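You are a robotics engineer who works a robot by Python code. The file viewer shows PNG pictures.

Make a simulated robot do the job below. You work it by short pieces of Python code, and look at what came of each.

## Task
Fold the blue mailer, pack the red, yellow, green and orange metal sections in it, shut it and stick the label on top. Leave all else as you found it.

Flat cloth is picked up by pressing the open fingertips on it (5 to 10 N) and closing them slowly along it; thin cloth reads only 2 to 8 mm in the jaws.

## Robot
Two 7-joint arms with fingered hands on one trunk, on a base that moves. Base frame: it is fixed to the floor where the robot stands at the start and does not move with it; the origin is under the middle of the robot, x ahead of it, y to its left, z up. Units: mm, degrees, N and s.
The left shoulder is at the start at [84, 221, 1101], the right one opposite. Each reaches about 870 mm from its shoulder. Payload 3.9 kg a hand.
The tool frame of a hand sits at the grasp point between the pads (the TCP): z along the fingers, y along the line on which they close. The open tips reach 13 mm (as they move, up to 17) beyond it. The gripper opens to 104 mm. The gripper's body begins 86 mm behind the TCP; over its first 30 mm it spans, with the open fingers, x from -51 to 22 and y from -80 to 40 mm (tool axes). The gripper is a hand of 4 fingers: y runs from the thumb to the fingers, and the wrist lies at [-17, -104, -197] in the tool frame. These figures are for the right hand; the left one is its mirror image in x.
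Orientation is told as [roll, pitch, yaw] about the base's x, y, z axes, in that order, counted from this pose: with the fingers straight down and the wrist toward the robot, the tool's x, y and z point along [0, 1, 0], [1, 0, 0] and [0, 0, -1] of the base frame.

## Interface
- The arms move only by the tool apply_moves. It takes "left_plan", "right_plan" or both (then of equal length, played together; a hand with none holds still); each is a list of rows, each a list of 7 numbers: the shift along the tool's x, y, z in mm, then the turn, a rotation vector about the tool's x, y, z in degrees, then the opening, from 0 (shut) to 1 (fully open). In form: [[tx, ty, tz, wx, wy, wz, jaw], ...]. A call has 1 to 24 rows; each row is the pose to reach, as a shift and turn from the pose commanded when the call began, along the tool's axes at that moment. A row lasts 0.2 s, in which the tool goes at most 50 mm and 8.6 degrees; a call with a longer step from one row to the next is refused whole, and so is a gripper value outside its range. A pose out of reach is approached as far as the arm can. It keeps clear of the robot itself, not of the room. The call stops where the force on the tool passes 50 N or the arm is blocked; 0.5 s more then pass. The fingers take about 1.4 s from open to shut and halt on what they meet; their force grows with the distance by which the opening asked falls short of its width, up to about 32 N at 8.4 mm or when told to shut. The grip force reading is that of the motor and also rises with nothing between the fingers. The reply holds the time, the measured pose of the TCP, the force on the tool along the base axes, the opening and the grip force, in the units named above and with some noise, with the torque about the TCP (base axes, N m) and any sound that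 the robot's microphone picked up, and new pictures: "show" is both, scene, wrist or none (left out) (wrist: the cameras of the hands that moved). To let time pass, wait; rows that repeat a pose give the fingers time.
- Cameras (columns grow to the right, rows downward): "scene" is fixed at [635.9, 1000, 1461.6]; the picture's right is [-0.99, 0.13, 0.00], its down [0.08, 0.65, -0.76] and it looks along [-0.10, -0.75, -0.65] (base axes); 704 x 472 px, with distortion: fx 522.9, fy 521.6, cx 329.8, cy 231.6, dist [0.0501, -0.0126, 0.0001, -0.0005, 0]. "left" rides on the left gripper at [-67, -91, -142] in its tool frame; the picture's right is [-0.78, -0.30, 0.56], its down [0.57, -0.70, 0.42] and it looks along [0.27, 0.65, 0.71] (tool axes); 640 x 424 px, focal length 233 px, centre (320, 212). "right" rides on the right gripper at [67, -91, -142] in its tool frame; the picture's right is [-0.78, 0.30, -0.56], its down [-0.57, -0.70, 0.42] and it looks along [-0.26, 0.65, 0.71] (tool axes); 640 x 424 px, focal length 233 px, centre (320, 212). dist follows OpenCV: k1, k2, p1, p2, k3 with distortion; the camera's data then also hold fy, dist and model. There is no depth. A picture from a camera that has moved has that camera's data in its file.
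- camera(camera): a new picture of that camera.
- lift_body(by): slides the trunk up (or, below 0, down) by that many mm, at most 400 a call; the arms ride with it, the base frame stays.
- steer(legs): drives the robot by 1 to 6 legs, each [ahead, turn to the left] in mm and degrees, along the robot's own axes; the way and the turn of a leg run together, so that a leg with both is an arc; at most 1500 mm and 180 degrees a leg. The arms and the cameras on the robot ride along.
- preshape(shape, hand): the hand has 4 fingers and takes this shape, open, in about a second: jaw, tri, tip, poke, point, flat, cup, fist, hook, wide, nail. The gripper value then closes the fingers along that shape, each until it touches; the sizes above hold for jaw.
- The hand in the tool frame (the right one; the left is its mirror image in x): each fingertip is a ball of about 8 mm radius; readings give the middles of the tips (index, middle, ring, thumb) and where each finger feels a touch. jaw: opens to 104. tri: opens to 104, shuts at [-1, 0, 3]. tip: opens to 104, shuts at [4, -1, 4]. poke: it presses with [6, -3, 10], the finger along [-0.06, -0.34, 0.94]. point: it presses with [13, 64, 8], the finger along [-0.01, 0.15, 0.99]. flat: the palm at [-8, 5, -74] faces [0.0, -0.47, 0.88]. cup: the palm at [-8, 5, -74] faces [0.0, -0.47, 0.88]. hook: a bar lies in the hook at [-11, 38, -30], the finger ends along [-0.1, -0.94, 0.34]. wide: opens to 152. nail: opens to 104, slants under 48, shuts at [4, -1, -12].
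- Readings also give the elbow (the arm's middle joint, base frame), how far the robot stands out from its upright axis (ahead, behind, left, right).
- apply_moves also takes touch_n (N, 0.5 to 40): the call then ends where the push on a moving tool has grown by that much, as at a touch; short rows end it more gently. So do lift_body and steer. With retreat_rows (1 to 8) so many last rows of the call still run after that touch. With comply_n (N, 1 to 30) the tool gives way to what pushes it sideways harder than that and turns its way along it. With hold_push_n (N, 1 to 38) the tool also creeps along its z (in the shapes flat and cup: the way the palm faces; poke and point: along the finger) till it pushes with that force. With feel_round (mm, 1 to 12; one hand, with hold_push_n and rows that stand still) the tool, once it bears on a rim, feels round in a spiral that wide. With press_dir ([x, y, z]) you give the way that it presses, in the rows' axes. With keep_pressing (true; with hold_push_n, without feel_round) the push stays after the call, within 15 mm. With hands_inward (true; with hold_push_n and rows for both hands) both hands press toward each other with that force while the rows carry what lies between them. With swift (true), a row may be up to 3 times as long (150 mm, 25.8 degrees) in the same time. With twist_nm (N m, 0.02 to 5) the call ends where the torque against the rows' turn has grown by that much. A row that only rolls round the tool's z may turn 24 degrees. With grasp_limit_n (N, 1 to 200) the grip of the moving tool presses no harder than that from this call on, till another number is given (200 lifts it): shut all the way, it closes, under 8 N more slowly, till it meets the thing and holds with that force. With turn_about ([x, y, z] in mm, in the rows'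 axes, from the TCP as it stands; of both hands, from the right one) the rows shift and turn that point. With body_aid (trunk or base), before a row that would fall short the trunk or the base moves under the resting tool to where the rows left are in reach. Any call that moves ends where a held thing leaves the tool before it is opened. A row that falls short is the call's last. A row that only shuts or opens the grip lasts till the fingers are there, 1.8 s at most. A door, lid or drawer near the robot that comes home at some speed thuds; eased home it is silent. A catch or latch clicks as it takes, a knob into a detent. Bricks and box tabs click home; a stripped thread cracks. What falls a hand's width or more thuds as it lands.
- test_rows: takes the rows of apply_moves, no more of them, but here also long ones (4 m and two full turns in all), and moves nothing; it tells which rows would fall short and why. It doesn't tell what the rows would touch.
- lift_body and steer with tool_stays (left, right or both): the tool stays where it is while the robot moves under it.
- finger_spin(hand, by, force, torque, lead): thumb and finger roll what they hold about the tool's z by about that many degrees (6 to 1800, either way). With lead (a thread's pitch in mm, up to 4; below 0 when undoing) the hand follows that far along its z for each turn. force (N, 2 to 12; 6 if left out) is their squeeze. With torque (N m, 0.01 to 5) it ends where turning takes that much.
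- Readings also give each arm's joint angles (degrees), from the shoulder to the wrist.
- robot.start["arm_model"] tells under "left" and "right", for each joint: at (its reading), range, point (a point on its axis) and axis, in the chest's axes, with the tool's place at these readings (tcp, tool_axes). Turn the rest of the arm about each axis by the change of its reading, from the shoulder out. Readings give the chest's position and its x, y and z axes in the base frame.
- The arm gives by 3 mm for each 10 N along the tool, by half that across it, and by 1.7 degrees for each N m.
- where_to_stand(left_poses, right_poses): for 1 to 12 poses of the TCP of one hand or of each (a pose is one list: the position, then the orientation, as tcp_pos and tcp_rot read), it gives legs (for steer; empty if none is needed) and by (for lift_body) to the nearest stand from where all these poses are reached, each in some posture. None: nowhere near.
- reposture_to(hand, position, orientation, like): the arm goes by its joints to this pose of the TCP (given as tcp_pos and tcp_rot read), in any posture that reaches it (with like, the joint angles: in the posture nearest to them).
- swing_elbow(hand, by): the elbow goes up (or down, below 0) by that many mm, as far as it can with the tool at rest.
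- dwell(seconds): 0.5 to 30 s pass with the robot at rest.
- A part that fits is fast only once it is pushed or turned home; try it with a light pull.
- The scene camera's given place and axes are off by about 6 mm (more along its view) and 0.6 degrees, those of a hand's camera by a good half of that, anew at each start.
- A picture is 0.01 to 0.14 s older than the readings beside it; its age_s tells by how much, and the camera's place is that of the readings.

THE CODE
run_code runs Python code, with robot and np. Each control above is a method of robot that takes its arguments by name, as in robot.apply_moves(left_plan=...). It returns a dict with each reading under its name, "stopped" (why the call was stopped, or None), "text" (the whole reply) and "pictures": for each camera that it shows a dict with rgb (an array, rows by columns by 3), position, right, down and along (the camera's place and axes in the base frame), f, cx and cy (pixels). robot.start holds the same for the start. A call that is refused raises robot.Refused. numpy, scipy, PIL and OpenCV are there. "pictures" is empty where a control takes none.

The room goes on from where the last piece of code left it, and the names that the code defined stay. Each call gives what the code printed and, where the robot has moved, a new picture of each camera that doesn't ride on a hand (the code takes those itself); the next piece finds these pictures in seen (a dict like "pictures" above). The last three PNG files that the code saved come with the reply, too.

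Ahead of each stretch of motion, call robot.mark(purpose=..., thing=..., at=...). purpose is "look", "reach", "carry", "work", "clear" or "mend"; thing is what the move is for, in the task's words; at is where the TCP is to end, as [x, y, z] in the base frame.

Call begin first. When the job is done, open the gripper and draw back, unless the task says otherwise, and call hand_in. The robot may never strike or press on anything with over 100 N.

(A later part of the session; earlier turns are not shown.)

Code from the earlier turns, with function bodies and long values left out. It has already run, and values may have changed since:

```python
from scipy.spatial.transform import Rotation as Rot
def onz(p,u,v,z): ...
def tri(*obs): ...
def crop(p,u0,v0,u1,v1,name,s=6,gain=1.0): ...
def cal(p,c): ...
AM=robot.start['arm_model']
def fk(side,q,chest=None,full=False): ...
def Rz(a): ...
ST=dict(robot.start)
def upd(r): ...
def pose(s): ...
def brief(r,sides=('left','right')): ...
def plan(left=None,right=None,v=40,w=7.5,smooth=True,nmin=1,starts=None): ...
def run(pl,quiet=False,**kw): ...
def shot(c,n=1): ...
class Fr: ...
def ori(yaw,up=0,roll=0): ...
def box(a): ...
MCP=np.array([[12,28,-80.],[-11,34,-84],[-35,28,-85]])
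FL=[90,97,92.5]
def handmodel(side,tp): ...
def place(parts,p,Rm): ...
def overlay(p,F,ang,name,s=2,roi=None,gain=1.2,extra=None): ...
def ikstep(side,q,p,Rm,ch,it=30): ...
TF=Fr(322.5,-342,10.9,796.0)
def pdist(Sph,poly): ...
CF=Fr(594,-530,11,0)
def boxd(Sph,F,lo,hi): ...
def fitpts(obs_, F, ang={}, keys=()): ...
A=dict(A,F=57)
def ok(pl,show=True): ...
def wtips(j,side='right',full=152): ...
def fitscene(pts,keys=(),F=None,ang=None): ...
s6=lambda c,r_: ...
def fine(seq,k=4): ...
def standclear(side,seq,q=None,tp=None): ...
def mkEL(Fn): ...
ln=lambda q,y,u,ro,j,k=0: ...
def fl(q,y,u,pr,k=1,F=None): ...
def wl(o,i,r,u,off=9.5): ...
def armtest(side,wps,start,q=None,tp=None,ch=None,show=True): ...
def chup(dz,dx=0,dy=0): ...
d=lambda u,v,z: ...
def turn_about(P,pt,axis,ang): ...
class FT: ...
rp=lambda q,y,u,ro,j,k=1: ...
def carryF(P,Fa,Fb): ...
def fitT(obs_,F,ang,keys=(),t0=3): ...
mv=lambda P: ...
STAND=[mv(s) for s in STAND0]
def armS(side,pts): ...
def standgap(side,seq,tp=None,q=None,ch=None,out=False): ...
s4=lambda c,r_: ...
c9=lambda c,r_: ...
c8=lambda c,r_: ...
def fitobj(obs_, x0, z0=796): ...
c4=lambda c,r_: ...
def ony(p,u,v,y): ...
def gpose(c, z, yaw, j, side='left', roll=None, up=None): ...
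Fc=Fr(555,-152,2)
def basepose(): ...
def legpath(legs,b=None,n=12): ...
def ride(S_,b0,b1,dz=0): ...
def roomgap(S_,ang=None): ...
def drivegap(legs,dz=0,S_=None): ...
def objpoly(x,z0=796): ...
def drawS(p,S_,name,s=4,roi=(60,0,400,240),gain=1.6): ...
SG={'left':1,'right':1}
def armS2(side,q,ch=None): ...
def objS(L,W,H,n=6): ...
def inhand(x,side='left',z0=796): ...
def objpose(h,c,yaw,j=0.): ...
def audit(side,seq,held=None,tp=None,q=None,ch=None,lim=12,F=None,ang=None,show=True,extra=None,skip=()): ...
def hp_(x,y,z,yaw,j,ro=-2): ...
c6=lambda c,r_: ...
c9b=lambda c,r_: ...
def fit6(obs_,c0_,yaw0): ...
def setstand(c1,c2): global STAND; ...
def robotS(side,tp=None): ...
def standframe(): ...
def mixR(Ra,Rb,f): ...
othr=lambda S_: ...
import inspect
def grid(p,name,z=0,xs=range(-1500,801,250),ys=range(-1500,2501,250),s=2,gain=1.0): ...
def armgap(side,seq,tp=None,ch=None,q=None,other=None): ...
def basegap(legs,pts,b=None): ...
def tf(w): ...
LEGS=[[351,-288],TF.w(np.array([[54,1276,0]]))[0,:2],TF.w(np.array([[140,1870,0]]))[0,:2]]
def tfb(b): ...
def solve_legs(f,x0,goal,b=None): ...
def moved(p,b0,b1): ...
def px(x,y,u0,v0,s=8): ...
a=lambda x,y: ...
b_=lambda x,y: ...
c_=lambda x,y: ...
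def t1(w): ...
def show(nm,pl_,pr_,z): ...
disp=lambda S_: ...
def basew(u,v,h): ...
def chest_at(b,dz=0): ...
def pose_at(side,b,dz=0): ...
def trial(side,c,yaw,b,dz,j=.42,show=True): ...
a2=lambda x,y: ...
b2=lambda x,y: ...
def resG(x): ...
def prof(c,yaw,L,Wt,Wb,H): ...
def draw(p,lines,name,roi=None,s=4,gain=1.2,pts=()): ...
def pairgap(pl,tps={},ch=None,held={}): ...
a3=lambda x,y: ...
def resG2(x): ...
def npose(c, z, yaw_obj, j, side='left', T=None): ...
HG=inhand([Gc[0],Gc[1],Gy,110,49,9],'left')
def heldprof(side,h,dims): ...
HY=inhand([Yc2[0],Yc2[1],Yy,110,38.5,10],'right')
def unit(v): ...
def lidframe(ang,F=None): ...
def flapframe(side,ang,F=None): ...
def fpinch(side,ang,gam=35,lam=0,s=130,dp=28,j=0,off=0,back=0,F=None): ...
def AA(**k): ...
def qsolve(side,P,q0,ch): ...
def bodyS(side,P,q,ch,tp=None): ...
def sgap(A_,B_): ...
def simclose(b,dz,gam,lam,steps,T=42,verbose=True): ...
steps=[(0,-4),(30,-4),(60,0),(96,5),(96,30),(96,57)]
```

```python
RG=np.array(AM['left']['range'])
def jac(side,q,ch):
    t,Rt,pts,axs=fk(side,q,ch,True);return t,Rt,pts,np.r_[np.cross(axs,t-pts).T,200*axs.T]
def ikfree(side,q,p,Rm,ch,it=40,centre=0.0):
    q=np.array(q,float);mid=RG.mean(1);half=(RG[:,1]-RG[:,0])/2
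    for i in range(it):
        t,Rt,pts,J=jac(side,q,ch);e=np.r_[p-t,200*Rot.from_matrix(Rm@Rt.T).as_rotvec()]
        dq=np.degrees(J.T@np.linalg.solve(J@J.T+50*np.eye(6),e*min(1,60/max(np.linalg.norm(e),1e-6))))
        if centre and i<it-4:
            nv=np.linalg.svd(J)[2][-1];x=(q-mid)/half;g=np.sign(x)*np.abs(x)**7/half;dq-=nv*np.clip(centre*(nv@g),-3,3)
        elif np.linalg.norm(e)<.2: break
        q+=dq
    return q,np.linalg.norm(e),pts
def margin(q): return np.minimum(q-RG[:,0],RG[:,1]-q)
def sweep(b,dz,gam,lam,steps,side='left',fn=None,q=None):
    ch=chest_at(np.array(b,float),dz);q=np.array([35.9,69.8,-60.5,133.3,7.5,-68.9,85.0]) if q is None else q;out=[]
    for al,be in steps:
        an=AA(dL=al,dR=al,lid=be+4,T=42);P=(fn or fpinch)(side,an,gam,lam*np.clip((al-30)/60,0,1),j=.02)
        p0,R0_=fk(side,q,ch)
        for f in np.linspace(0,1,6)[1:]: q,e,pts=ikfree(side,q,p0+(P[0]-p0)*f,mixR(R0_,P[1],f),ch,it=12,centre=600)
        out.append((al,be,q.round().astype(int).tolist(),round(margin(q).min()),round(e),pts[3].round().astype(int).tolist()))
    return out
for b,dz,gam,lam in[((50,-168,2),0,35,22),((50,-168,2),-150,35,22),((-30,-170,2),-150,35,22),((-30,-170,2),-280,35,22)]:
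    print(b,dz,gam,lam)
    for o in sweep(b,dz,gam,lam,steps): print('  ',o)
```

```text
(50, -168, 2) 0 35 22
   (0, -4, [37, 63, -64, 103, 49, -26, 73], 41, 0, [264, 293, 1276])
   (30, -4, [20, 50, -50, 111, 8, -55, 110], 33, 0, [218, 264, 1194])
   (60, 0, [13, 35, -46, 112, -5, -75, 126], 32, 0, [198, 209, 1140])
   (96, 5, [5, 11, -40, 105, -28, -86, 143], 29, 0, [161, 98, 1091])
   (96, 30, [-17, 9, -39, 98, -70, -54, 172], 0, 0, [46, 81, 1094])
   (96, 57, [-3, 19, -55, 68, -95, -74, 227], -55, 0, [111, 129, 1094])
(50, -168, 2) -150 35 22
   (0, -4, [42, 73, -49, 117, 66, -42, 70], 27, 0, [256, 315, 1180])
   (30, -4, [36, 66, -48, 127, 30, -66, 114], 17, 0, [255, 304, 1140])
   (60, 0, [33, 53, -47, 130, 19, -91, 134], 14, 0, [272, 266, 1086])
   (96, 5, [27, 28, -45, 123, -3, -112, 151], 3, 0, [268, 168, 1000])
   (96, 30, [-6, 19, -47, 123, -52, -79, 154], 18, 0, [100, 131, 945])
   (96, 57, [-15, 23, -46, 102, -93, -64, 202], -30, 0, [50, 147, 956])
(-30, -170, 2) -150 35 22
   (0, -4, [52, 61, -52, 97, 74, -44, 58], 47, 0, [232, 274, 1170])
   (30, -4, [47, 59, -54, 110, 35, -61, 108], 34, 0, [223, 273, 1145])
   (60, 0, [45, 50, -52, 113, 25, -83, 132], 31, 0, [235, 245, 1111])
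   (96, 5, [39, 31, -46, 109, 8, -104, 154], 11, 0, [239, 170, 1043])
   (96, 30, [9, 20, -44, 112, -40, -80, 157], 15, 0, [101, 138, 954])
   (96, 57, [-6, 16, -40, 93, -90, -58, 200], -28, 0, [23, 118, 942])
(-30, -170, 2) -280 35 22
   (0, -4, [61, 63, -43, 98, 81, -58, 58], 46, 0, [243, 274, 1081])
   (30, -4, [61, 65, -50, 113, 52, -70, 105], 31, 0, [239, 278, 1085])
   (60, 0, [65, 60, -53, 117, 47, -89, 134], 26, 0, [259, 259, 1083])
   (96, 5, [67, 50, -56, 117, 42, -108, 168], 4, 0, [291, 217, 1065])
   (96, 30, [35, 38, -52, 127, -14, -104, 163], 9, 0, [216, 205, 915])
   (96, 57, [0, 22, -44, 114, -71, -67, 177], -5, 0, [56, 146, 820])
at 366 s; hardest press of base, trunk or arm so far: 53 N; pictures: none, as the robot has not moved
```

```python
def vgrip(side,ang,s=132,dth=42,vf=98,sq=0,F=None,dn=0,al=None):
    # thumb on the dust flap's outer face, fingertips behind the lid
    an=dict(ang)
    if al is not None: an['dL' if side=='left' else 'dR']=al
    h,sv,v,n=lidframe(an,F);o,_,dd,nn=flapframe(side,an,F);sg=SG[side]
    th=o+sv*s+dd*dth+nn*(9-sq);vt=(th-h)@v*sg
    fi=h+sv*s+v*sg*(vt-(119-vf))+n*(9+dn)
    y=fi-th;g=np.linalg.norm(y);y/=g;x=-sg*sv;z=np.cross(x,y);Rm=np.c_[x,y,z];j=(g-16)/152
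    return ((fi+th)/2-Rm@[0,0,3.3],Rm,j)
def simseq(side,Ps,b,dz,q=None,angs=None,tag=''):
    ch=chest_at(np.array(b,float),dz);q=np.array([35.9,69.8,-60.5,133.3,7.5,-68.9,85.0]) if q is None else q
    for i,P in enumerate(Ps):
        q,e,pts=qsolve(side,P,q,ch);H=bodyS(side,P,q,ch);al_=np.concatenate(list(H.values()));t=''
        if angs:
            B={k:Fc.w(v) for k,v in box(angs[i]).items() if k in('F','B','lid','T','oL','oR','iL','iR','dL','dR')}
            w=sorted((round(pdist(S_,v).min()),hk,k) for hk,S_ in H.items() for k,v in B.items())[:5];t=str([x for x in w if x[0]<12])
        cart=min(boxd(al_,CF,[0,-750,770],[500,0,808]),boxd(al_,CF,[12,-750,800],[220,-60,950]))
        print(' ',tag,side[0],i,'j%.2f'%P[2],q.round().astype(int).tolist(),'m%d e%d'%(margin(q).min(),e),'elb',pts[3].round().astype(int).tolist(),'stand %d table %d cart %d'%(min(pdist(al_,P_).min() for P_ in STAND),boxd(al_,TF,[0,0,-40],[760,1330,0]),cart),t)
    return q
angs=[AA(dL=a_,dR=a_,lid=b2_+4,T=42) for a_,b2_ in[(40,-4),(96,-4),(96,30),(96,60)]]
for b,dz in[((50,-168,2),0),((50,-168,2),100),((70,-230,6),50)]:
    print(b,dz)
    for s in('left','right'): simseq(s,[vgrip(s,a_) for a_ in angs],b,dz,angs=angs)
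```

```text
(50, -168, 2) 0
   l 0 j0.13 [26, 10, 21, 62, 91, -101, 2] m13 e38 elb [377, 132, 1247] stand 110 table 147 cart 512 [(1, 'thumb', 'dL'), (9, 'middle', 'dL'), (10, 'index', 'dL'), (10, 'middle', 'lid'), (11, 'index', 'lid')]
   l 1 j0.26 [30, 7, 22, 50, 87, -88, -6] m26 e0 elb [292, 97, 1144] stand 132 table 133 cart 482 [(1, 'index', 'lid'), (1, 'middle', 'lid'), (1, 'thumb', 'dL'), (2, 'ring', 'lid'), (9, 'ring', 'dL')]
   l 2 j0.26 [19, 3, 24, 61, 93, -96, -40] m19 e0 elb [238, 83, 1112] stand 113 table 96 cart 488 [(1, 'index', 'lid'), (1, 'middle', 'lid'), (1, 'thumb', 'dL'), (2, 'ring', 'lid'), (9, 'ring', 'dL')]
   l 3 j0.26 [20, 5, 25, 47, 95, -104, -80] m10 e0 elb [246, 93, 1116] stand 105 table 41 cart 485 [(1, 'index', 'lid'), (1, 'middle', 'lid'), (1, 'thumb', 'dL'), (2, 'ring', 'lid'), (9, 'ring', 'dL')]
   r 0 j0.13 [56, 21, 19, 4, 88, -101, -27] m2 e67 elb [368, -441, 1204] stand 631 table 167 cart 25 [(1, 'thumb', 'dR'), (9, 'middle', 'dR'), (10, 'index', 'dR'), (10, 'middle', 'lid'), (11, 'index', 'lid')]
   r 1 j0.26 [66, 24, 22, 2, 89, -89, -39] m0 e161 elb [424, -441, 1312] stand 599 table 165 cart 64 [(1, 'index', 'lid'), (1, 'middle', 'lid'), (1, 'thumb', 'dR'), (2, 'ring', 'lid'), (9, 'ring', 'dR')]
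   r 2 j0.26 [-66, 147, 92, 2, 164, -115, -103] m0 e746 elb [307, -545, 1530] stand 577 table 163 cart 70 [(1, 'index', 'lid'), (1, 'middle', 'lid'), (1, 'thumb', 'dR'), (2, 'ring', 'lid'), (9, 'ring', 'dR')]
   r 3 j0.26 [-66, 147, 91, 2, 164, -115, -139] m0 e814 elb [307, -545, 1529] stand 566 table 100 cart 73 [(1, 'index', 'lid'), (1, 'middle', 'lid'), (1, 'thumb', 'dR'), (2, 'ring', 'lid'), (9, 'ring', 'dR')]
(50, -168, 2) 100
   l 0 j0.13 [48, 18, 18, 7, 87, -93, -30] m5 e91 elb [336, 129, 1290] stand 113 table 147 cart 512 [(1, 'thumb', 'dL'), (9, 'middle', 'dL'), (10, 'index', 'dL'), (10, 'middle', 'lid'), (11, 'index', 'lid')]
   l 1 j0.26 [39, 11, 23, 31, 89, -86, -27] m28 e121 elb [369, 123, 1330] stand 152 table 151 cart 482 [(1, 'index', 'lid'), (1, 'middle', 'lid'), (1, 'thumb', 'dL'), (2, 'ring', 'lid'), (9, 'ring', 'dL')]
   l 2 j0.26 [30, 8, 30, 29, 88, -97, -61] m18 e56 elb [232, 74, 1208] stand 106 table 115 cart 488 [(1, 'index', 'lid'), (1, 'middle', 'lid'), (1, 'thumb', 'dL'), (2, 'ring', 'lid'), (9, 'ring', 'dL')]
   l 3 j0.26 [59, 28, 28, 2, 85, -100, -130] m0 e55 elb [272, 111, 1233] stand 136 table 59 cart 485 [(1, 'index', 'lid'), (1, 'middle', 'lid'), (1, 'thumb', 'dL'), (2, 'ring', 'lid'), (9, 'ring', 'dL')]
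   r 0 j0.13 [28, 12, 18, 48, 90, -97, -13] m17 e100 elb [395, -441, 1343] stand 631 table 167 cart 25 [(1, 'thumb', 'dR'), (9, 'middle', 'dR'), (10, 'index', 'dR'), (10, 'middle', 'lid'), (11, 'index', 'lid')]
   r 1 j0.26 [65, 24, 25, 2, 90, -86, -51] m0 e45 elb [329, -423, 1260] stand 599 table 165 cart 64 [(1, 'index', 'lid'), (1, 'middle', 'lid'), (1, 'thumb', 'dR'), (2, 'ring', 'lid'), (9, 'ring', 'dR')]
   r 2 j0.26 [39, 14, 29, 9, 89, -97, -70] m6 e43 elb [270, -409, 1219] stand 577 table 163 cart 70 [(1, 'index', 'lid'), (1, 'middle', 'lid'), (1, 'thumb', 'dR'), (2, 'ring', 'lid'), (9, 'ring', 'dR')]
   r 3 j0.26 [41, 18, 30, 13, 87, -104, -112] m10 e189 elb [382, -467, 1334] stand 566 table 100 cart 52 [(1, 'index', 'lid'), (1, 'middle', 'lid'), (1, 'thumb', 'dR'), (2, 'ring', 'lid'), (9, 'ring', 'dR')]
(70, -230, 6) 50
   l 0 j0.13 [53, 22, 16, 30, 88, -102, -31] m12 e226 elb [397, 103, 1355] stand 199 table 147 cart 512 [(1, 'thumb', 'dL'), (9, 'middle', 'dL'), (10, 'index', 'dL'), (10, 'middle', 'lid'), (11, 'index', 'lid')]
   l 1 j0.26 [31, 10, 21, 42, 89, -92, -13] m22 e23 elb [357, 87, 1267] stand 144 table 151 cart 482 [(1, 'index', 'lid'), (1, 'middle', 'lid'), (1, 'thumb', 'dL'), (2, 'ring', 'lid'), (9, 'ring', 'dL')]
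   l 2 j0.26 [39, 15, 27, 14, 89, -101, -63] m12 e5 elb [303, 76, 1207] stand 119 table 104 cart 488 [(1, 'index', 'lid'), (1, 'middle', 'lid'), (1, 'thumb', 'dL'), (2, 'ring', 'lid'), (9, 'ring', 'dL')]
   l 3 j0.26 [45, 21, 28, 2, 85, -108, -109] m0 e32 elb [264, 67, 1180] stand 96 table 59 cart 485 [(1, 'index', 'lid'), (1, 'middle', 'lid'), (1, 'thumb', 'dL'), (2, 'ring', 'lid'), (9, 'ring', 'dL')]
   r 0 j0.13 [37, 13, 20, 31, 90, -97, -17] m18 e60 elb [322, -465, 1179] stand 631 table 167 cart 25 [(1, 'thumb', 'dR'), (9, 'middle', 'dR'), (10, 'index', 'dR'), (10, 'middle', 'lid'), (11, 'index', 'lid')]
   r 1 j0.26 [26, 5, 21, 48, 88, -84, -13] m28 e0 elb [326, -449, 1180] stand 599 table 165 cart 56 [(1, 'index', 'lid'), (1, 'middle', 'lid'), (1, 'thumb', 'dR'), (2, 'ring', 'lid'), (9, 'ring', 'dR')]
   r 2 j0.26 [16, 1, 22, 56, 93, -92, -49] m23 e0 elb [274, -443, 1155] stand 577 table 163 cart 63 [(1, 'index', 'lid'), (1, 'middle', 'lid'), (1, 'thumb', 'dR'), (2, 'ring', 'lid'), (9, 'ring', 'dR')]
   r 3 j0.26 [23, 6, 24, 31, 95, -101, -94] m14 e0 elb [312, -458, 1173] stand 566 table 100 cart 55 [(1, 'index', 'lid'), (1, 'middle', 'lid'), (1, 'thumb', 'dR'), (2, 'ring', 'lid'), (9, 'ring', 'dR')]
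at 366 s; hardest press of base, trunk or arm so far: 53 N; pictures: none, as the robot has not moved
```

```python
def vgrip(side,ang,kap=55,s=122,dth=45,vf=96,sf=None,sq=0,F=None,dn=0,al=None):
    # thumb on the dust flap's outer face, index tip behind the lid
    an=dict(ang)
    if al is not None: an['dL' if side=='left' else 'dR']=al
    h,sv,v,n=lidframe(an,F);o,_,dd,nn=flapframe(side,an,F);sg=SG[side]
    th=o+sv*s+dd*dth+nn*(9-sq);vt=(th-h)@v*sg
    fi=h+sv*(s+8 if sf is None else sf)+v*sg*(vt-(118-vf))+n*(9+dn)
    return twotip(side,th,fi,-(sv*np.cos(np.radians(kap))+sg*v*np.sin(np.radians(kap))))
def twotip(side,th,fi,zpref,k=0):
    g=np.linalg.norm(fi-th);js=np.linspace(0,1,400);D=np.array([np.linalg.norm(wtips(j,side)[k]-wtips(j,side)[3]) for j in js]);j=float(np.interp(g,D,js))
    T=wtips(j,side);a=unit(T[k]-T[3]);zt=unit(np.array([0,0,1.])-a*a[2]);b=unit(fi-th);zw=unit(zpref-b*(zpref@b))
    Rm=np.c_[b,zw,np.cross(b,zw)]@np.c_[a,zt,np.cross(a,zt)].T
    return ((fi+th)/2-Rm@((T[k]+T[3])/2),Rm,j)
def tuckframe(ang,F=None):
    h,s,v,n=lidframe(ang,F);t=np.radians(ang.get('T',0));return h+s*159.5,s*np.cos(t)-n*np.sin(t),v,n*np.cos(t)+s*np.sin(t)
def tpinch(ang,lead=0,dp=35,vv=0,j=0,F=None,back=0):
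    o,dd,v,nn=tuckframe(ang,F);l=np.radians(lead);z=-dd*np.cos(l)+nn*np.sin(l);y=nn*np.cos(l)+dd*np.sin(l);Rm=np.c_[np.cross(y,z),y,z]
    return (o+dd*dp+v*vv-z*back-Rm@[0,0,3.],Rm,j)
for b,dz in[((50,-175,2),0),((50,-175,2),60)]:
    print(b,dz)
    for s in('left',): simseq(s,[vgrip(s,a_) for a_ in angs],b,dz,angs=angs)
    aT=[AA(T=t) for t in(0,0,30,60,80,105)]
    simseq('right',[tpinch(a_,l,j=.02) for a_,l in zip(aT,(0,25,25,25,12,-10))],b,dz,angs=aT,tag='T')
    aF=[AA(T=42,dL=t,dR=t) for t in(0,30,60,90)]
    simseq('left',[fpinch('left',a_,35,l,j=.02) for a_,l in zip(aF,(0,0,8,20))],b,dz,angs=aF,tag='F')
```

```text
(50, -175, 2) 0
   l 0 j0.15 [44, 55, -57, 75, 133, -43, -18] m31 e0 elb [301, 258, 1271] stand 148 table 173 cart 522 [(1, 'thumb', 'dL'), (11, 'index', 'dL')]
   l 1 j0.28 [44, 60, -63, 88, 131, -27, -4] m32 e0 elb [291, 271, 1282] stand 157 table 169 cart 489 [(0, 'thumb', 'dL'), (1, 'index', 'lid'), (5, 'middle', 'lid'), (6, 'middle', 'dL')]
   l 2 j0.28 [5, 51, -30, 101, 132, -22, -54] m31 e0 elb [157, 267, 1184] stand 121 table 153 cart 495 [(0, 'thumb', 'dL'), (1, 'index', 'lid'), (5, 'middle', 'lid'), (6, 'middle', 'dL')]
   l 3 j0.28 [-9, 23, -9, 84, 136, -53, -104] m28 e0 elb [95, 161, 1107] stand 101 table 67 cart 489 [(0, 'thumb', 'dL'), (1, 'index', 'lid'), (5, 'middle', 'lid'), (6, 'middle', 'dL')]
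  T r 0 j0.02 [57, 33, -67, 98, 33, -80, 75] m35 e0 elb [397, -475, 1262] stand 428 table 263 cart 333 [(1, 'index', 'T'), (1, 'thumb', 'T'), (2, 'middle', 'T'), (2, 'ring', 'T')]
  T r 1 j0.02 [50, 36, -76, 105, -2, -75, 92] m39 e0 elb [373, -499, 1237] stand 403 table 262 cart 320 [(-1, 'ring', 'T'), (0, 'index', 'T'), (0, 'thumb', 'T'), (1, 'middle', 'T')]
  T r 2 j0.02 [45, 34, -88, 96, -43, -80, 113] m35 e0 elb [351, -497, 1206] stand 386 table 211 cart 299 [(-1, 'ring', 'T'), (0, 'index', 'T'), (0, 'thumb', 'T'), (1, 'middle', 'T')]
  T r 3 j0.02 [43, 23, -96, 69, -70, -96, 133] m19 e0 elb [343, -448, 1177] stand 379 table 101 cart 285 [(-1, 'ring', 'T'), (0, 'index', 'T'), (0, 'thumb', 'T'), (1, 'middle', 'T')]
  T r 4 j0.02 [42, 18, -98, 58, -73, -100, 139] m14 e0 elb [336, -424, 1165] stand 378 table 71 cart 288 [(1, 'index', 'T'), (1, 'ring', 'T'), (1, 'thumb', 'T'), (2, 'middle', 'T'), (5, 'fore', 'F')]
  T r 5 j0.02 [41, 13, -99, 48, -75, -102, 143] m12 e0 elb [327, -404, 1156] stand 379 table 50 cart 293 [(-13, 'fore', 'F'), (1, 'index', 'T'), (1, 'middle', 'T'), (1, 'thumb', 'T'), (2, 'ring', 'T')]
  F l 0 j0.02 [38, 64, -65, 103, 51, -25, 72] m40 e0 elb [263, 289, 1281] stand 165 table 185 cart 527 [(1, 'index', 'dL'), (1, 'thumb', 'dL'), (2, 'middle', 'dL'), (2, 'ring', 'dL')]
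  F l 1 j0.02 [20, 52, -51, 111, 9, -53, 111] m32 e0 elb [218, 263, 1201] stand 178 table 187 cart 529 [(1, 'index', 'dL'), (1, 'thumb', 'dL'), (2, 'middle', 'dL'), (2, 'ring', 'dL')]
  F l 2 j0.02 [20, 39, -50, 111, 1, -79, 129] m33 e0 elb [228, 215, 1161] stand 198 table 188 cart 518 [(1, 'index', 'dL'), (1, 'middle', 'dL'), (1, 'thumb', 'dL'), (2, 'ring', 'dL')]
  F l 3 j0.02 [20, 27, -47, 106, -2, -94, 146] m20 e0 elb [237, 161, 1133] stand 211 table 187 cart 505 [(0, 'thumb', 'dL'), (1, 'index', 'dL'), (1, 'middle', 'dL'), (2, 'ring', 'dL')]
(50, -175, 2) 60
   l 0 j0.15 [75, 41, -141, 64, 59, 50, 91] m5 e0 elb [386, 182, 1390] stand 128 table 173 cart 522 [(1, 'thumb', 'dL'), (11, 'index', 'dL')]
   l 1 j0.28 [75, 46, -133, 78, 70, 37, 84] m13 e0 elb [379, 199, 1401] stand 160 table 169 cart 489 [(0, 'thumb', 'dL'), (1, 'index', 'lid'), (5, 'middle', 'lid'), (6, 'middle', 'dL')]
   l 2 j0.28 [56, 55, -117, 92, 83, 48, 24] m30 e0 elb [321, 249, 1348] stand 116 table 153 cart 495 [(0, 'thumb', 'dL'), (1, 'index', 'lid'), (5, 'middle', 'lid'), (6, 'middle', 'dL')]
   l 3 j0.28 [39, 41, -115, 69, 74, 75, 5] m32 e0 elb [287, 209, 1255] stand 106 table 77 cart 489 [(0, 'thumb', 'dL'), (1, 'index', 'lid'), (5, 'middle', 'lid'), (6, 'middle', 'dL')]
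  T r 0 j0.02 [53, 30, -70, 92, 28, -74, 77] m41 e0 elb [386, -468, 1298] stand 428 table 263 cart 368 [(1, 'index', 'T'), (1, 'thumb', 'T'), (2, 'middle', 'T'), (2, 'ring', 'T')]
  T r 1 j0.02 [46, 33, -79, 96, -9, -70, 95] m45 e0 elb [359, -489, 1271] stand 403 table 262 cart 348 [(-1, 'ring', 'T'), (0, 'index', 'T'), (0, 'thumb', 'T'), (1, 'middle', 'T')]
  T r 2 j0.02 [41, 30, -89, 85, -49, -77, 120] m38 e0 elb [336, -481, 1242] stand 386 table 215 cart 324 [(-1, 'ring', 'T'), (0, 'index', 'T'), (0, 'thumb', 'T'), (1, 'middle', 'T')]
  T r 3 j0.02 [39, 15, -97, 51, -71, -95, 142] m20 e0 elb [321, -412, 1211] stand 379 table 108 cart 317 [(-1, 'ring', 'T'), (0, 'index', 'T'), (0, 'thumb', 'T'), (1, 'middle', 'T')]
  T r 4 j0.02 [37, 7, -99, 35, -74, -100, 150] m15 e0 elb [306, -375, 1200] stand 378 table 80 cart 313 [(1, 'index', 'T'), (1, 'ring', 'T'), (1, 'thumb', 'T'), (2, 'middle', 'T')]
  T r 5 j0.02 [34, -4, -99, 14, -74, -100, 160] m12 e0 elb [281, -326, 1193] stand 379 table 64 cart 304 [(1, 'index', 'T'), (1, 'middle', 'T'), (1, 'thumb', 'T'), (2, 'ring', 'T'), (3, 'fore', 'F')]
  F l 0 j0.02 [38, 59, -71, 94, 45, -18, 74] m49 e0 elb [271, 273, 1318] stand 179 table 185 cart 527 [(1, 'index', 'dL'), (1, 'thumb', 'dL'), (2, 'middle', 'dL'), (2, 'ring', 'dL')]
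  F l 1 j0.02 [15, 44, -49, 101, 2, -47, 108] m42 e0 elb [202, 235, 1226] stand 206 table 187 cart 529 [(1, 'index', 'dL'), (1, 'thumb', 'dL'), (2, 'middle', 'dL'), (2, 'ring', 'dL')]
  F l 2 j0.02 [13, 31, -46, 101, -8, -71, 126] m43 e0 elb [200, 181, 1189] stand 238 table 188 cart 518 [(1, 'index', 'dL'), (1, 'middle', 'dL'), (1, 'thumb', 'dL'), (2, 'ring', 'dL')]
  F l 3 j0.02 [13, 19, -43, 96, -12, -85, 142] m29 e0 elb [205, 125, 1168] stand 267 table 187 cart 501 [(0, 'thumb', 'dL'), (1, 'index', 'dL'), (1, 'middle', 'dL'), (2, 'ring', 'dL')]
at 366 s; hardest press of base, trunk or arm so far: 53 N; pictures: none, as the robot has not moved
```

```python
bp=basepose();hd=bp[2]
def rf(x,y,z): return np.r_[bp[:2],0]+Rz(bp[2])@[x,y,z]
pR,RR=pose('right');TR=(rf(515,-70,1160),ori(hd+10,10),0)
pl=plan(right=[(pR+[6,-6,90],RR,0),(np.r_[pR[:2]*.55+TR[0][:2]*.45+[20,0],1065],mixR(RR,TR[1],.4),0),TR],v=36)
b,q=audit('right',pl['right'],HY,ST['right_fingertips'],extra={'disp':disp},lim=80);g=armgap('right',pl['right'],ST['right_fingertips']);print(g,len(g))
assert ok(pl) and b['stand'][0]>55 and min(g)>45 and q[3]<141
robot.mark(purpose='carry',thing='yellow and green metal sections',at=[530,-110,815])
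r=run(pl);assert not r['stopped']
def heldS(side,h): p,Rm=pose(side);return np.c_[h['S'][:,:3]@Rm.T+p,h['S'][:,3]]
goal=tfb(np.array([50,-175,2.]));print(goal)
legs=solve_legs(lambda x:[[-290,-12],[70,x[0]],[x[1],0],[170,x[2]]],[-85,550,85],goal);print(legs)
S_=np.r_[robotS('left'),robotS('right'),heldS('left',HG),heldS('right',HY)]
g,bb=drivegap(legs,S_=S_);print(g,bb,basegap(legs,LEGS));print(np.array([tfb(x) for x in legpath(legs)[::6]]))
```

```text
{'stand': (76, 'fore', 0), 'table': (29, 'middle', 0), 'disp': (31, 'thumb', 0)} e 0 q [ 58.  67. -73. 137.  25. -72.  84.] elb [ 509.  244. 1347.]
[173, 167, 156, 130, 108, 101, 106, 115, 126, 130, 134, 143, 147, 153, 160, 166, 170] 17
t 369.2 stopped: None
  right [656.9, 663.5, 1158.0] [0.1, -9.9, 23.9] F [-0.3, 0.1, -0.7] M [0.01, -0.02, 0.01] w 30.7 gf 12.6 elb [508.7, 242.8, 1344.5] q [57.6, 66.8, -73.1, 137.2, 24.7, -71.8, 84.3]
  * left_touch : [[-8.6, 24.0, -13.0], None, None, [-0.9, -24.8, -13.2]]
  * right_touch : [[10.0, 15.0, 4.1], [-11.3, 15.1, 3.3], [-30.5, 13.9, 0.2], [0.4, -23.0, 2.7]]
  * right joints allow a turn about the tool's z of : [90.0, -250.0]
  * hardest press of base, trunk or arm so far : 53 N
  * stops so far : 1
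[-236.   215.5   -8.9]
[[-290.0, -12.0], [70.0, -88.3], [600.0, 0.0], [170.0, 88.5]]
{'stand': 82, 'box': 46, 'cart': 270, 'table': 343, 'wall': 188} [  49.8 -175.4    2. ] [ 59.  67. 655.]
[[  -0.   968.3    2.9]
 [-144.9  968.5   -3.1]
 [-289.1  983.9   -9.1]
 [-259.8  966.2  -53.2]
 [-251.2  933.2  -97.4]
 [-289.8  635.7  -97.4]
 [-328.4  338.2  -97.4]
 [-307.4  258.   -53.2]
 [-236.3  215.2   -8.9]]
at 369 s; hardest press of base, trunk or arm so far: 53 N; pictures: scene
```

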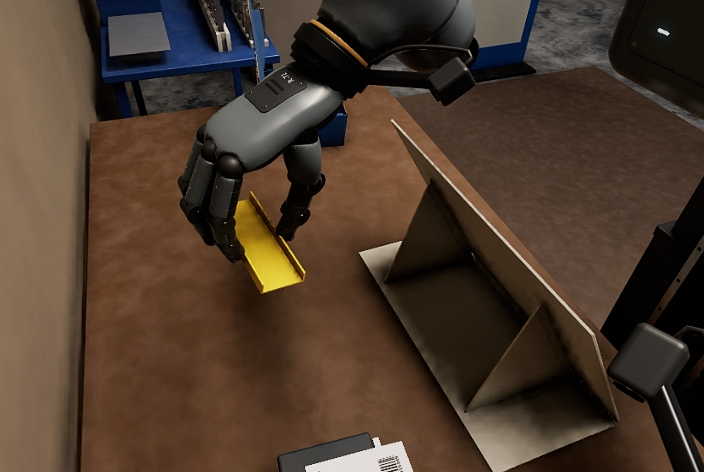

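```python
r=upd(robot.steer(legs=[legs[0],legs[1],[legs[2][0]-130,0]]));print(r['stopped'],basepose(),tfb(basepose()),r.get('left_touch'),r.get('right_touch'),r['left_grip_width'],r['right_grip_width'])
assert not r['stopped']
legs=solve_legs(lambda x:[[x[0],0],[x[1],x[2]]],[130,170,88],goal);print(legs)
S_=np.r_[robotS('left'),robotS('right'),heldS('left',HG),heldS('right',HY)]
g,bb=drivegap(legs,S_=S_);print(g,bb,basegap(legs,LEGS))
assert min(g.values())>30 and basegap(legs,LEGS).min()>45
r=upd(robot.steer(legs=legs));brief(r);print(basepose())
PS=shot('scene',4);PL=shot('left',4);PR=shot('right',4)
overlay(PS,Fc,A,'s.png',5,(230,0,400,170));overlay(PL,Fc,A,'l.png',2);overlay(PR,Fc,A,'r.png',2)
```

```text
None [-77.4  47.6 -87.8] [-319.   458.2  -98.7] [[-8.4, 24.1, -12.8], None, None, [-0.7, -24.8, -13.5]] [[9.8, 14.9, 3.4], [-10.8, 15.3, 3.3], [-30.2, 15.5, -0.3], [-0.6, -23.4, 3.3]] 44.7 29.5
[[108.0, 0.0], [187.0, 89.8]]
{'stand': 206, 'box': 50, 'cart': 281, 'table': 344, 'wall': 383} [  50.2 -175.1    2. ] [  59.  627. 1227.]
t 383.4 stopped: None
  left [570.0, 109.2, 1143.6] [-0.1, -8.0, 6.1] F [0.2, 0.8, -1.1] M [0.0, 0.03, 0.03] w 44.2 gf 5.2 elb [173.9, 332.8, 1358.1] q [21.0, 87.4, -39.6, 135.6, 30.0, -58.9, 76.0]
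  right [567.0, -226.0, 1161.8] [-0.1, -10.0, 12.5] F [1.7, 0.4, 0.0] M [0.0, -0.03, 0.0] w 29.0 gf 12.0 elb [336.3, -607.6, 1343.0] q [57.7, 66.7, -72.7, 137.3, 24.9, -72.3, 83.9]
  * left_touch : [[-8.6, 23.7, -12.5], None, None, [-1.1, -25.4, -12.7]]
  * right_touch : [[9.3, 16.3, 3.6], [-10.7, 14.4, 2.6], [-30.6, 14.3, 0.5], [0.3, -22.6, 2.9]]
  * hardest press of base, trunk or arm so far : 53 N
  * stops so far : 1
[  55.5 -174.9    2.3]
at 383 s; hardest press of base, trunk or arm so far: 53 N; pictures: scene, s.png, l.png, r.png
```

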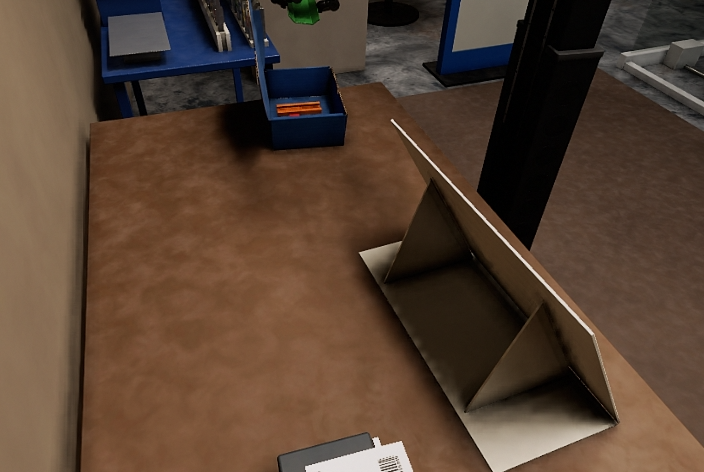

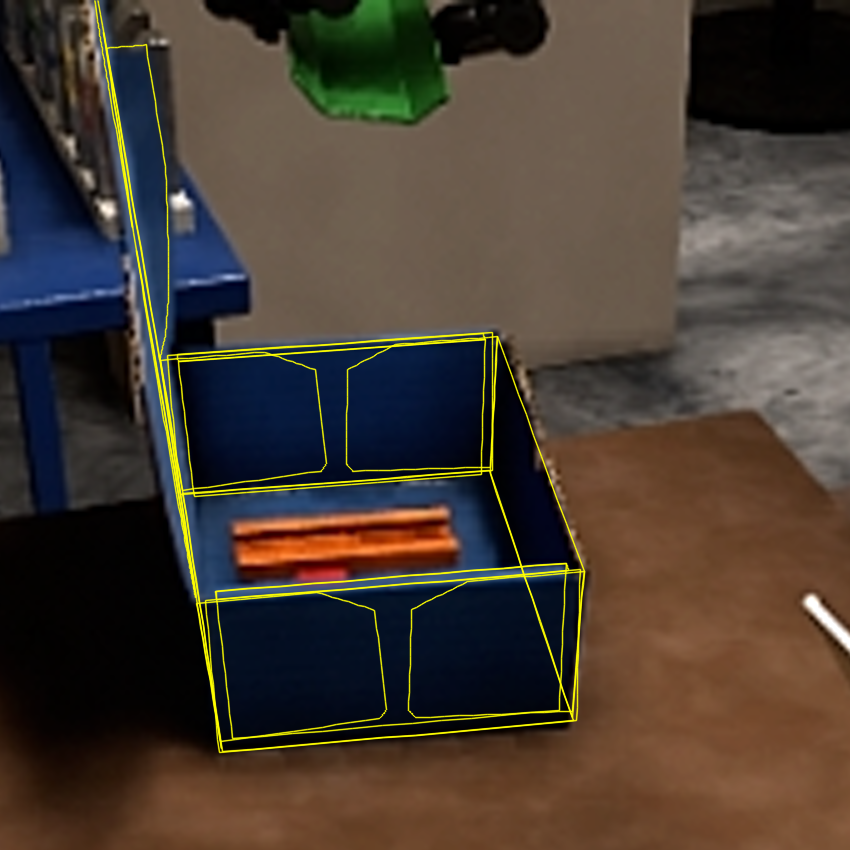

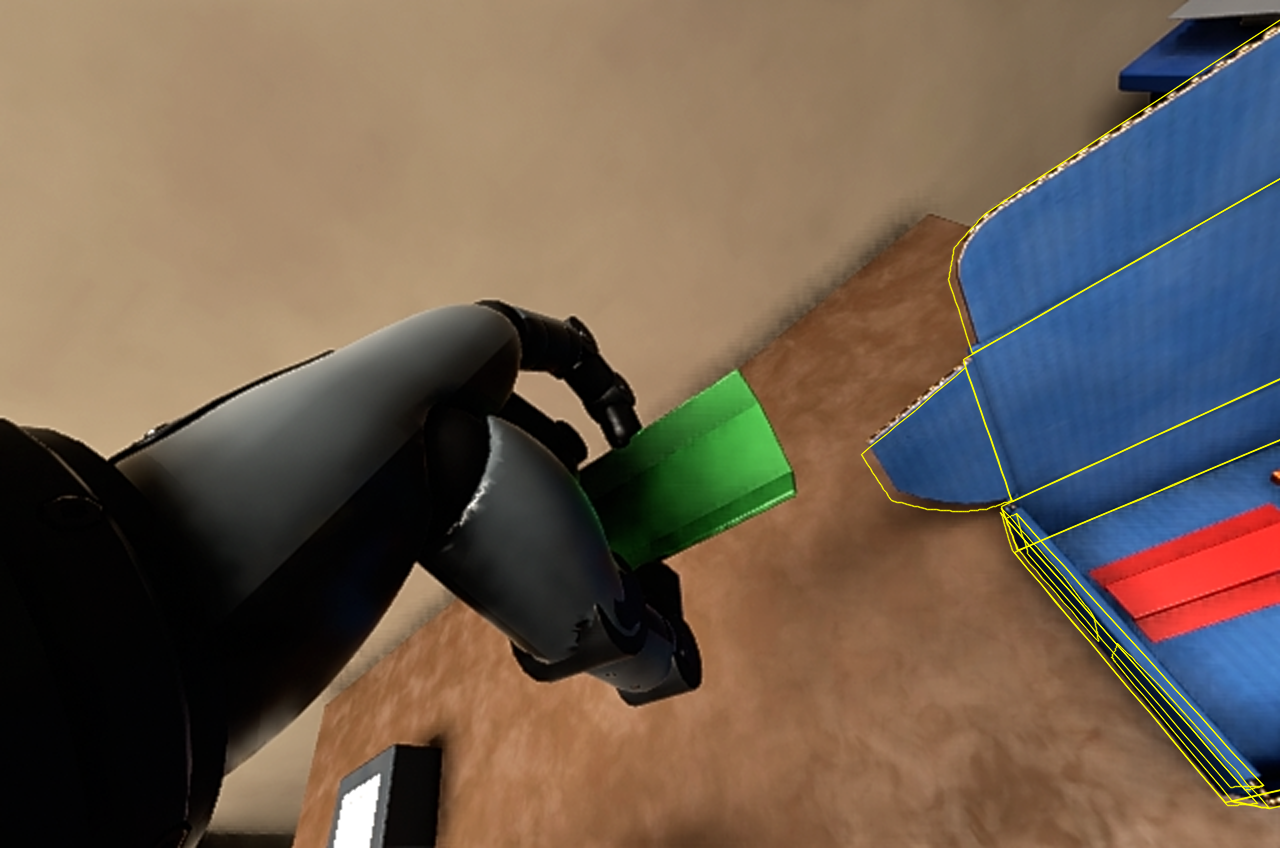

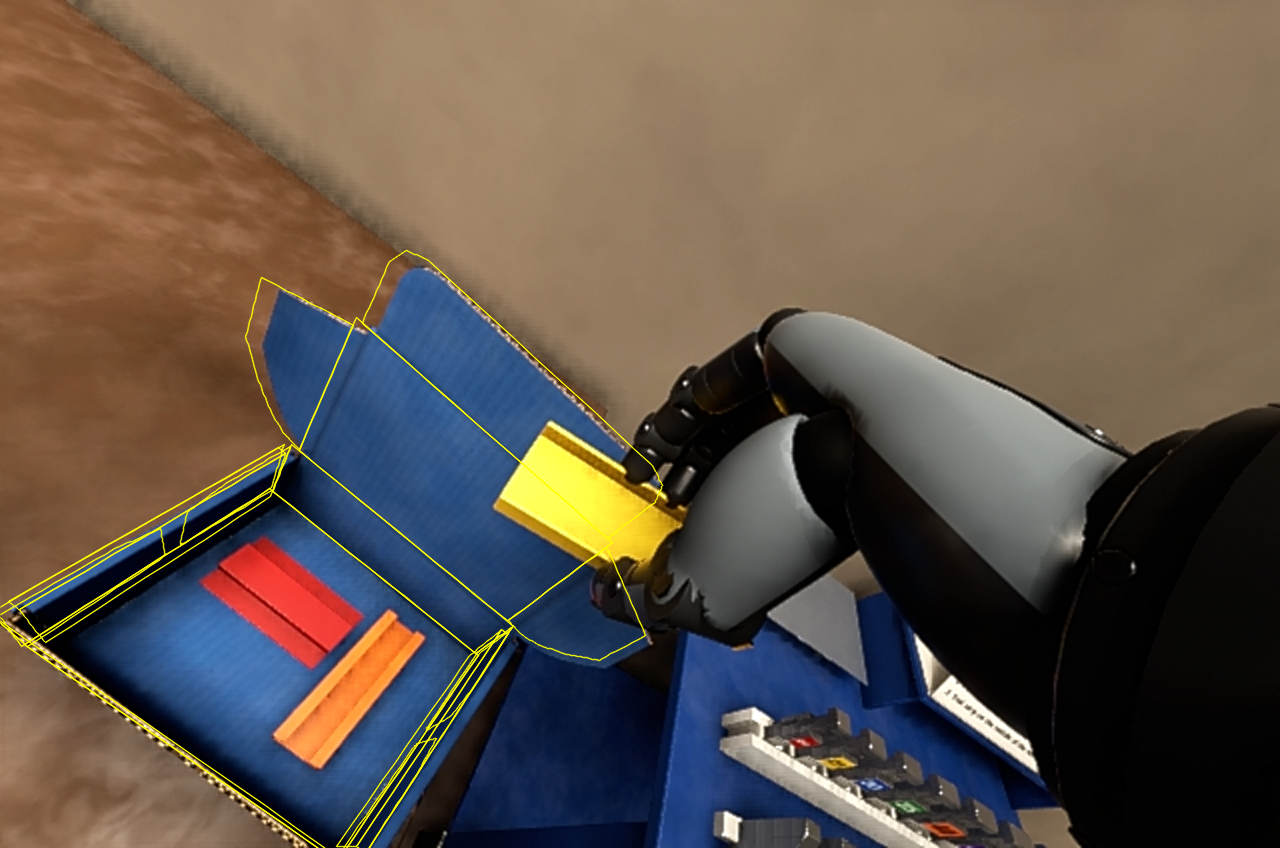

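```python
PL=shot('left',8);PR=shot('right',8)
crop(PL,420,90,640,424,'a.png',s=4,gain=1.5);crop(PR,0,120,340,424,'b.png',s=4,gain=1.5)
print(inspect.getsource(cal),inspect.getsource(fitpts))
```

```text
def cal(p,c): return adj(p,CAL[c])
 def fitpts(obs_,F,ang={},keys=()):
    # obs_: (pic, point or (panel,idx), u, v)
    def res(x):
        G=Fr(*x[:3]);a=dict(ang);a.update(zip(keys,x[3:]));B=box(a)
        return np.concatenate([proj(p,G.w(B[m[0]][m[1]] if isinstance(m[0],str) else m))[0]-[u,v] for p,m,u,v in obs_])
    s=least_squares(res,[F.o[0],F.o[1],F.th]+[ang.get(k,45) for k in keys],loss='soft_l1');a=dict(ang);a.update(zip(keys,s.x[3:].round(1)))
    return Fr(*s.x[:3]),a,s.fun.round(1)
at 383 s; hardest press of base, trunk or arm so far: 53 N; pictures: a.png, b.png
```

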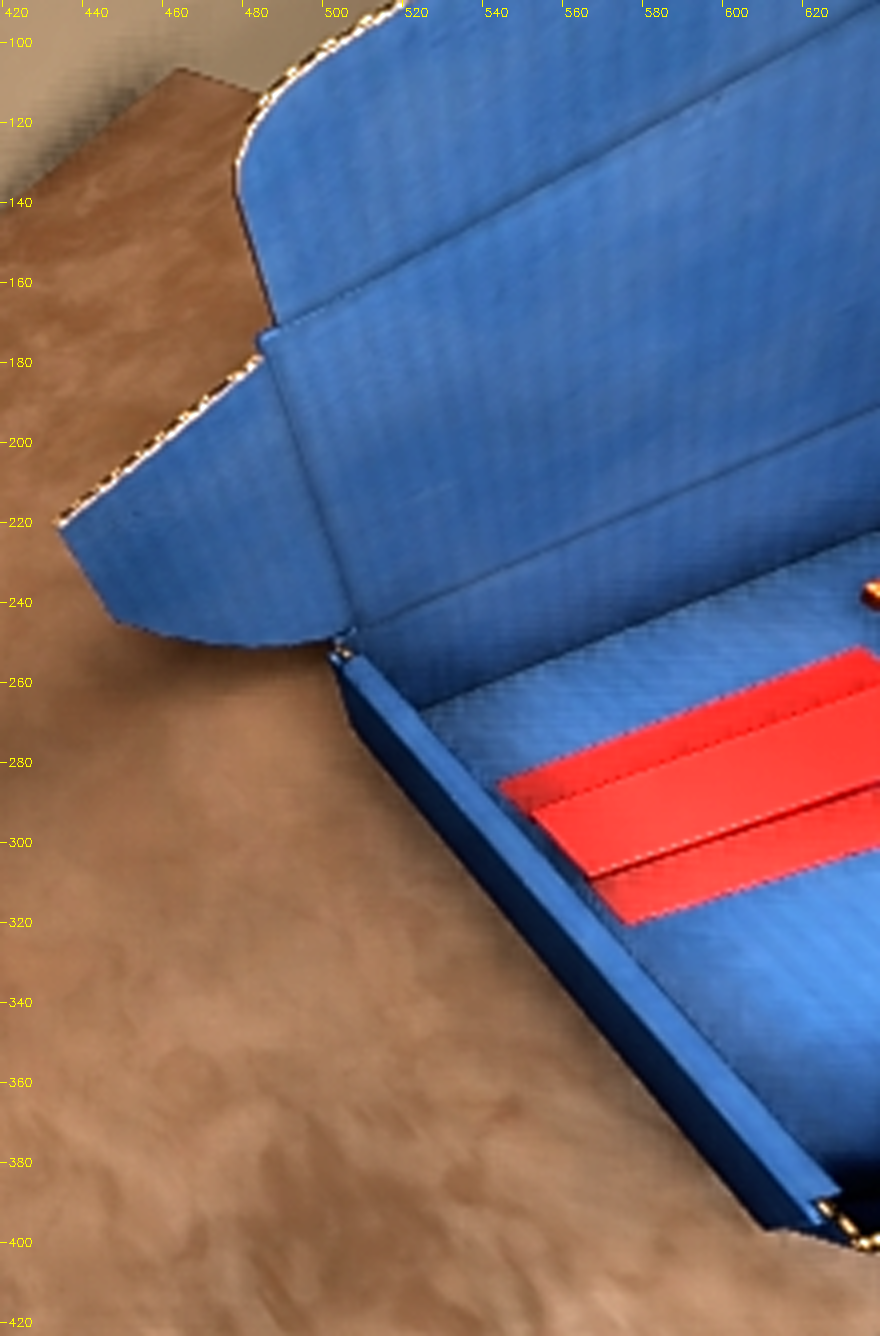

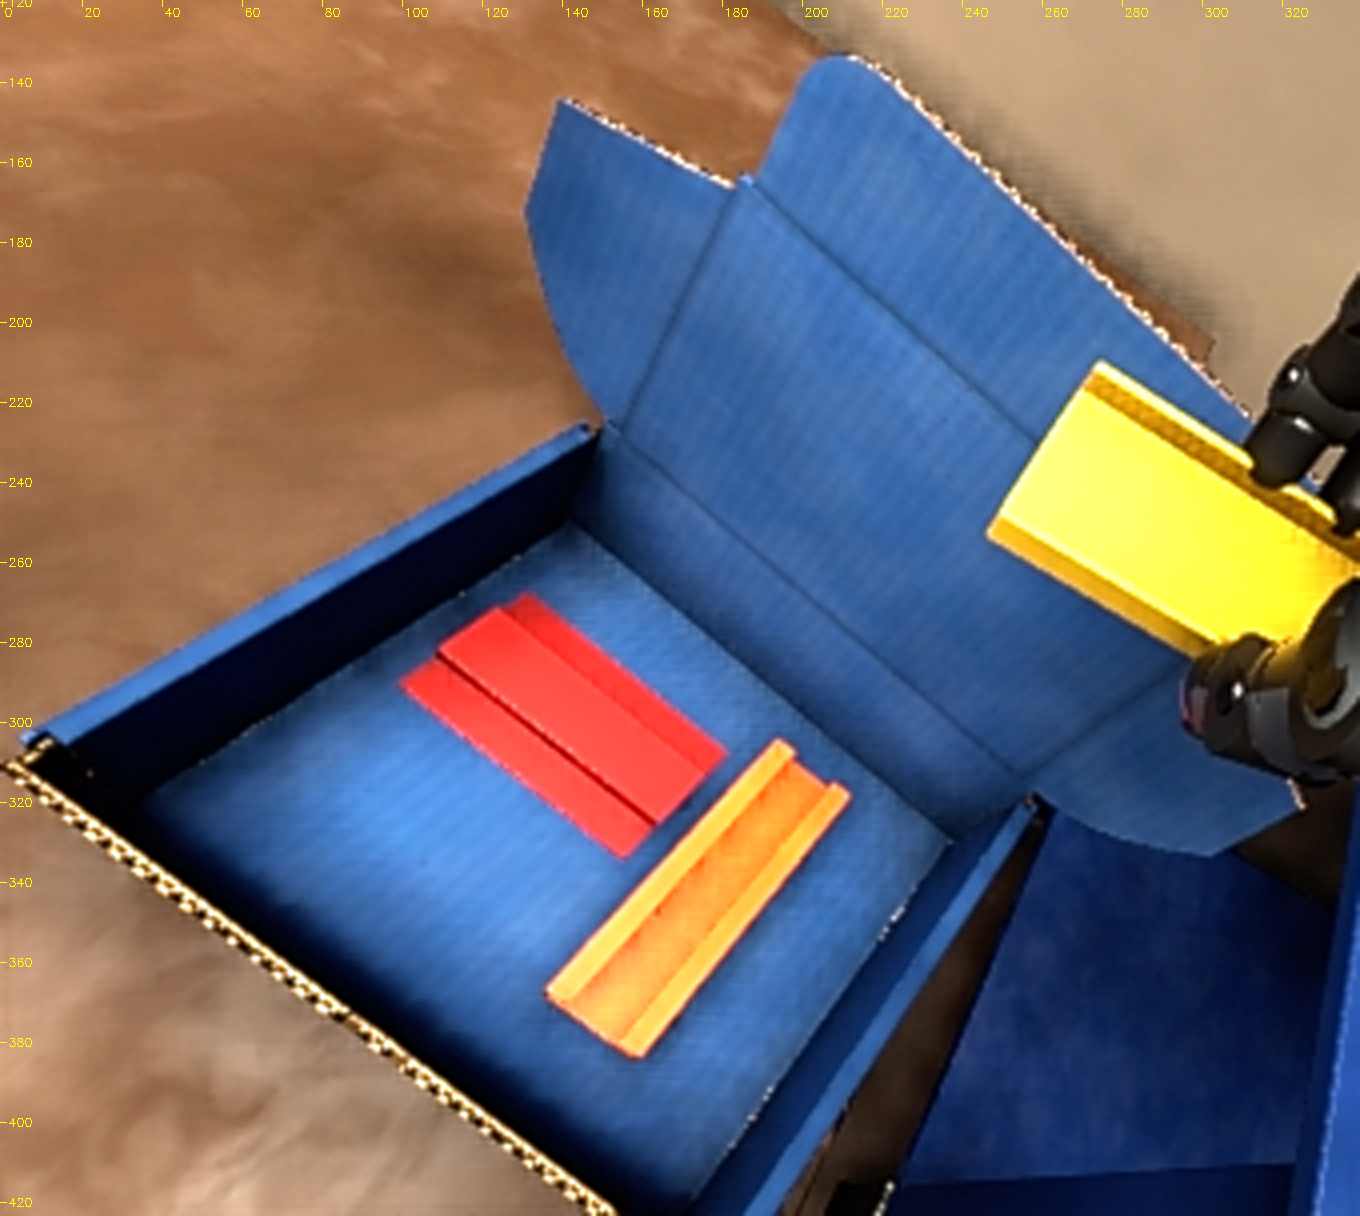

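```python
la=lambda x,y:px(x,y,420,90,4);ra=lambda x,y:px(x,y,0,120,4)
obs=[(PL,('lid',2),*la(262,336)),(PL,('lid',3),*la(356,628)),(PL,('dL',5),*la(56,524)),(PL,('dL',4),*la(117,624)),(PL,[-83,126,-1.5],*la(763,1230)),(PL,[83,126,-1.5],*la(353,730)),
     (PR,('lid',2),*ra(746,180)),(PR,('lid',3),*ra(622,432)),(PR,('lid',0),*ra(1018,776)),(PR,('dL',5),*ra(560,99)),(PR,('dL',4),*ra(525,212)),(PR,('dR',4),*ra(1212,857)),(PR,('dR',5),*ra(1305,808)),
     (PR,[80,116.2,1.5],*ra(568,522)),(PR,[80,-116.2,1.5],*ra(953,842)),(PR,('F',2),*ra(10,765)),(PL,('F',2),*la(862,1243))]
F2,A2,res=fitpts(obs,Fc,AA(dL=0,T=0),('B','lid','dL','dR','F'));print(F2.o,F2.th,{k:A2[k] for k in('B','lid','dL','dR','F')});print(res.reshape(-1,2).tolist())
for nm,l_,r_ in[('lid top-left',la(262,336),ra(746,180)),('hinge left',la(356,628),ra(622,432)),('dL top',la(56,524),ra(560,99)),('dL low',la(117,624),ra(525,212)),('F top left',la(862,1243),ra(10,765)),('red a',la(630,925),ra(398,686)),('red b',la(496,783),ra(528,590)),('red c',la(866,646),ra(728,752))]:
    x,e=tri((PL,*l_),(PR,*r_));print(nm,x.round(1),F2.l(x[None])[0].round(1),e)
for nm,r_,z in[('red',ra(398,686),2.5),('red',ra(528,590),2.5),('red',ra(728,752),2.5),('red',ra(625,859),2.5),('crown',ra(438,651),10),('crown',ra(498,605),10),('crown',ra(655,823),10),('or',ra(545,994),12.5),('or',ra(778,738),12.5),('or',ra(851,795),12.5),('or',ra(641,1060),12.5)]:
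    print(nm,F2.l(onz(PR,*r_,797.8+z)[None])[0].round(1))
overlay(PL,F2,A2,'l.png',3,(380,0,640,424));overlay(PR,F2,A2,'r.png',3,(0,100,360,424));overlay(PS,F2,A2,'s.png',5,(230,0,400,170))
```

```text
[ 555.4 -157.1  797.8] 0.29141307464030447 {'B': np.float64(86.2), 'lid': np.float64(-0.8), 'dL': np.float64(1.1), 'dR': np.float64(13.4), 'F': np.float64(85.6)}
[[0.6, -1.4], [0.9, -0.6], [0.6, -0.1], [-0.1, -1.4], [0.5, 0.8], [0.4, -0.5], [-0.3, -3.0], [-0.4, -0.8], [1.4, 0.8], [-0.5, -2.9], [-0.6, -2.2], [-0.2, -0.0], [0.3, 0.0], [1.2, -1.5], [-0.7, -1.2], [-0.3, -2.3], [0.2, 0.0]]
lid top-left [ 657.3  -43.  1028.2] [102.4 113.6 230.4] [0.6, 0.6]
hinge left [643.6 -42.2 870.2] [ 88.8 114.5  72.4] [0.1, 0.1]
dL top [653.7  26.  998.3] [ 99.2 182.6 200.5] [1.1, 1.1]
dL low [647.8  26.1 938.9] [ 93.3 182.7 141.1] [0.2, 0.2]
F top left [467.1 -36.7 868. ] [-87.7 120.8  70.2] [0.4, 0.4]
red a [549.2 -59.1 793.4] [-5.7 98.1 -4.4] [0.1, 0.1]
red b [601.7 -56.6 796.2] [ 46.8 100.2  -1.6] [0.1, 0.1]
red c [ 603.3 -168.   797.5] [ 47.8 -11.1  -0.3] [0.1, 0.1]
red [-7.4 96.3  2.5]
red [45.5 99.2  2.5]
red [ 47.  -11.2   2.5]
red [ -4.8 -13.    2.5]
crown [ 7.1 97.  10. ]
crown [31.8 99.  10. ]
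crown [  8.5 -11.4  10. ]
or [-50.8 -27.7  12.5]
or [ 60.5 -22.9  12.5]
or [ 62.  -65.   12.5]
or [-48.9 -69.4  12.5]
at 383 s; hardest press of base, trunk or arm so far: 53 N; pictures: l.png, r.png, s.png
```

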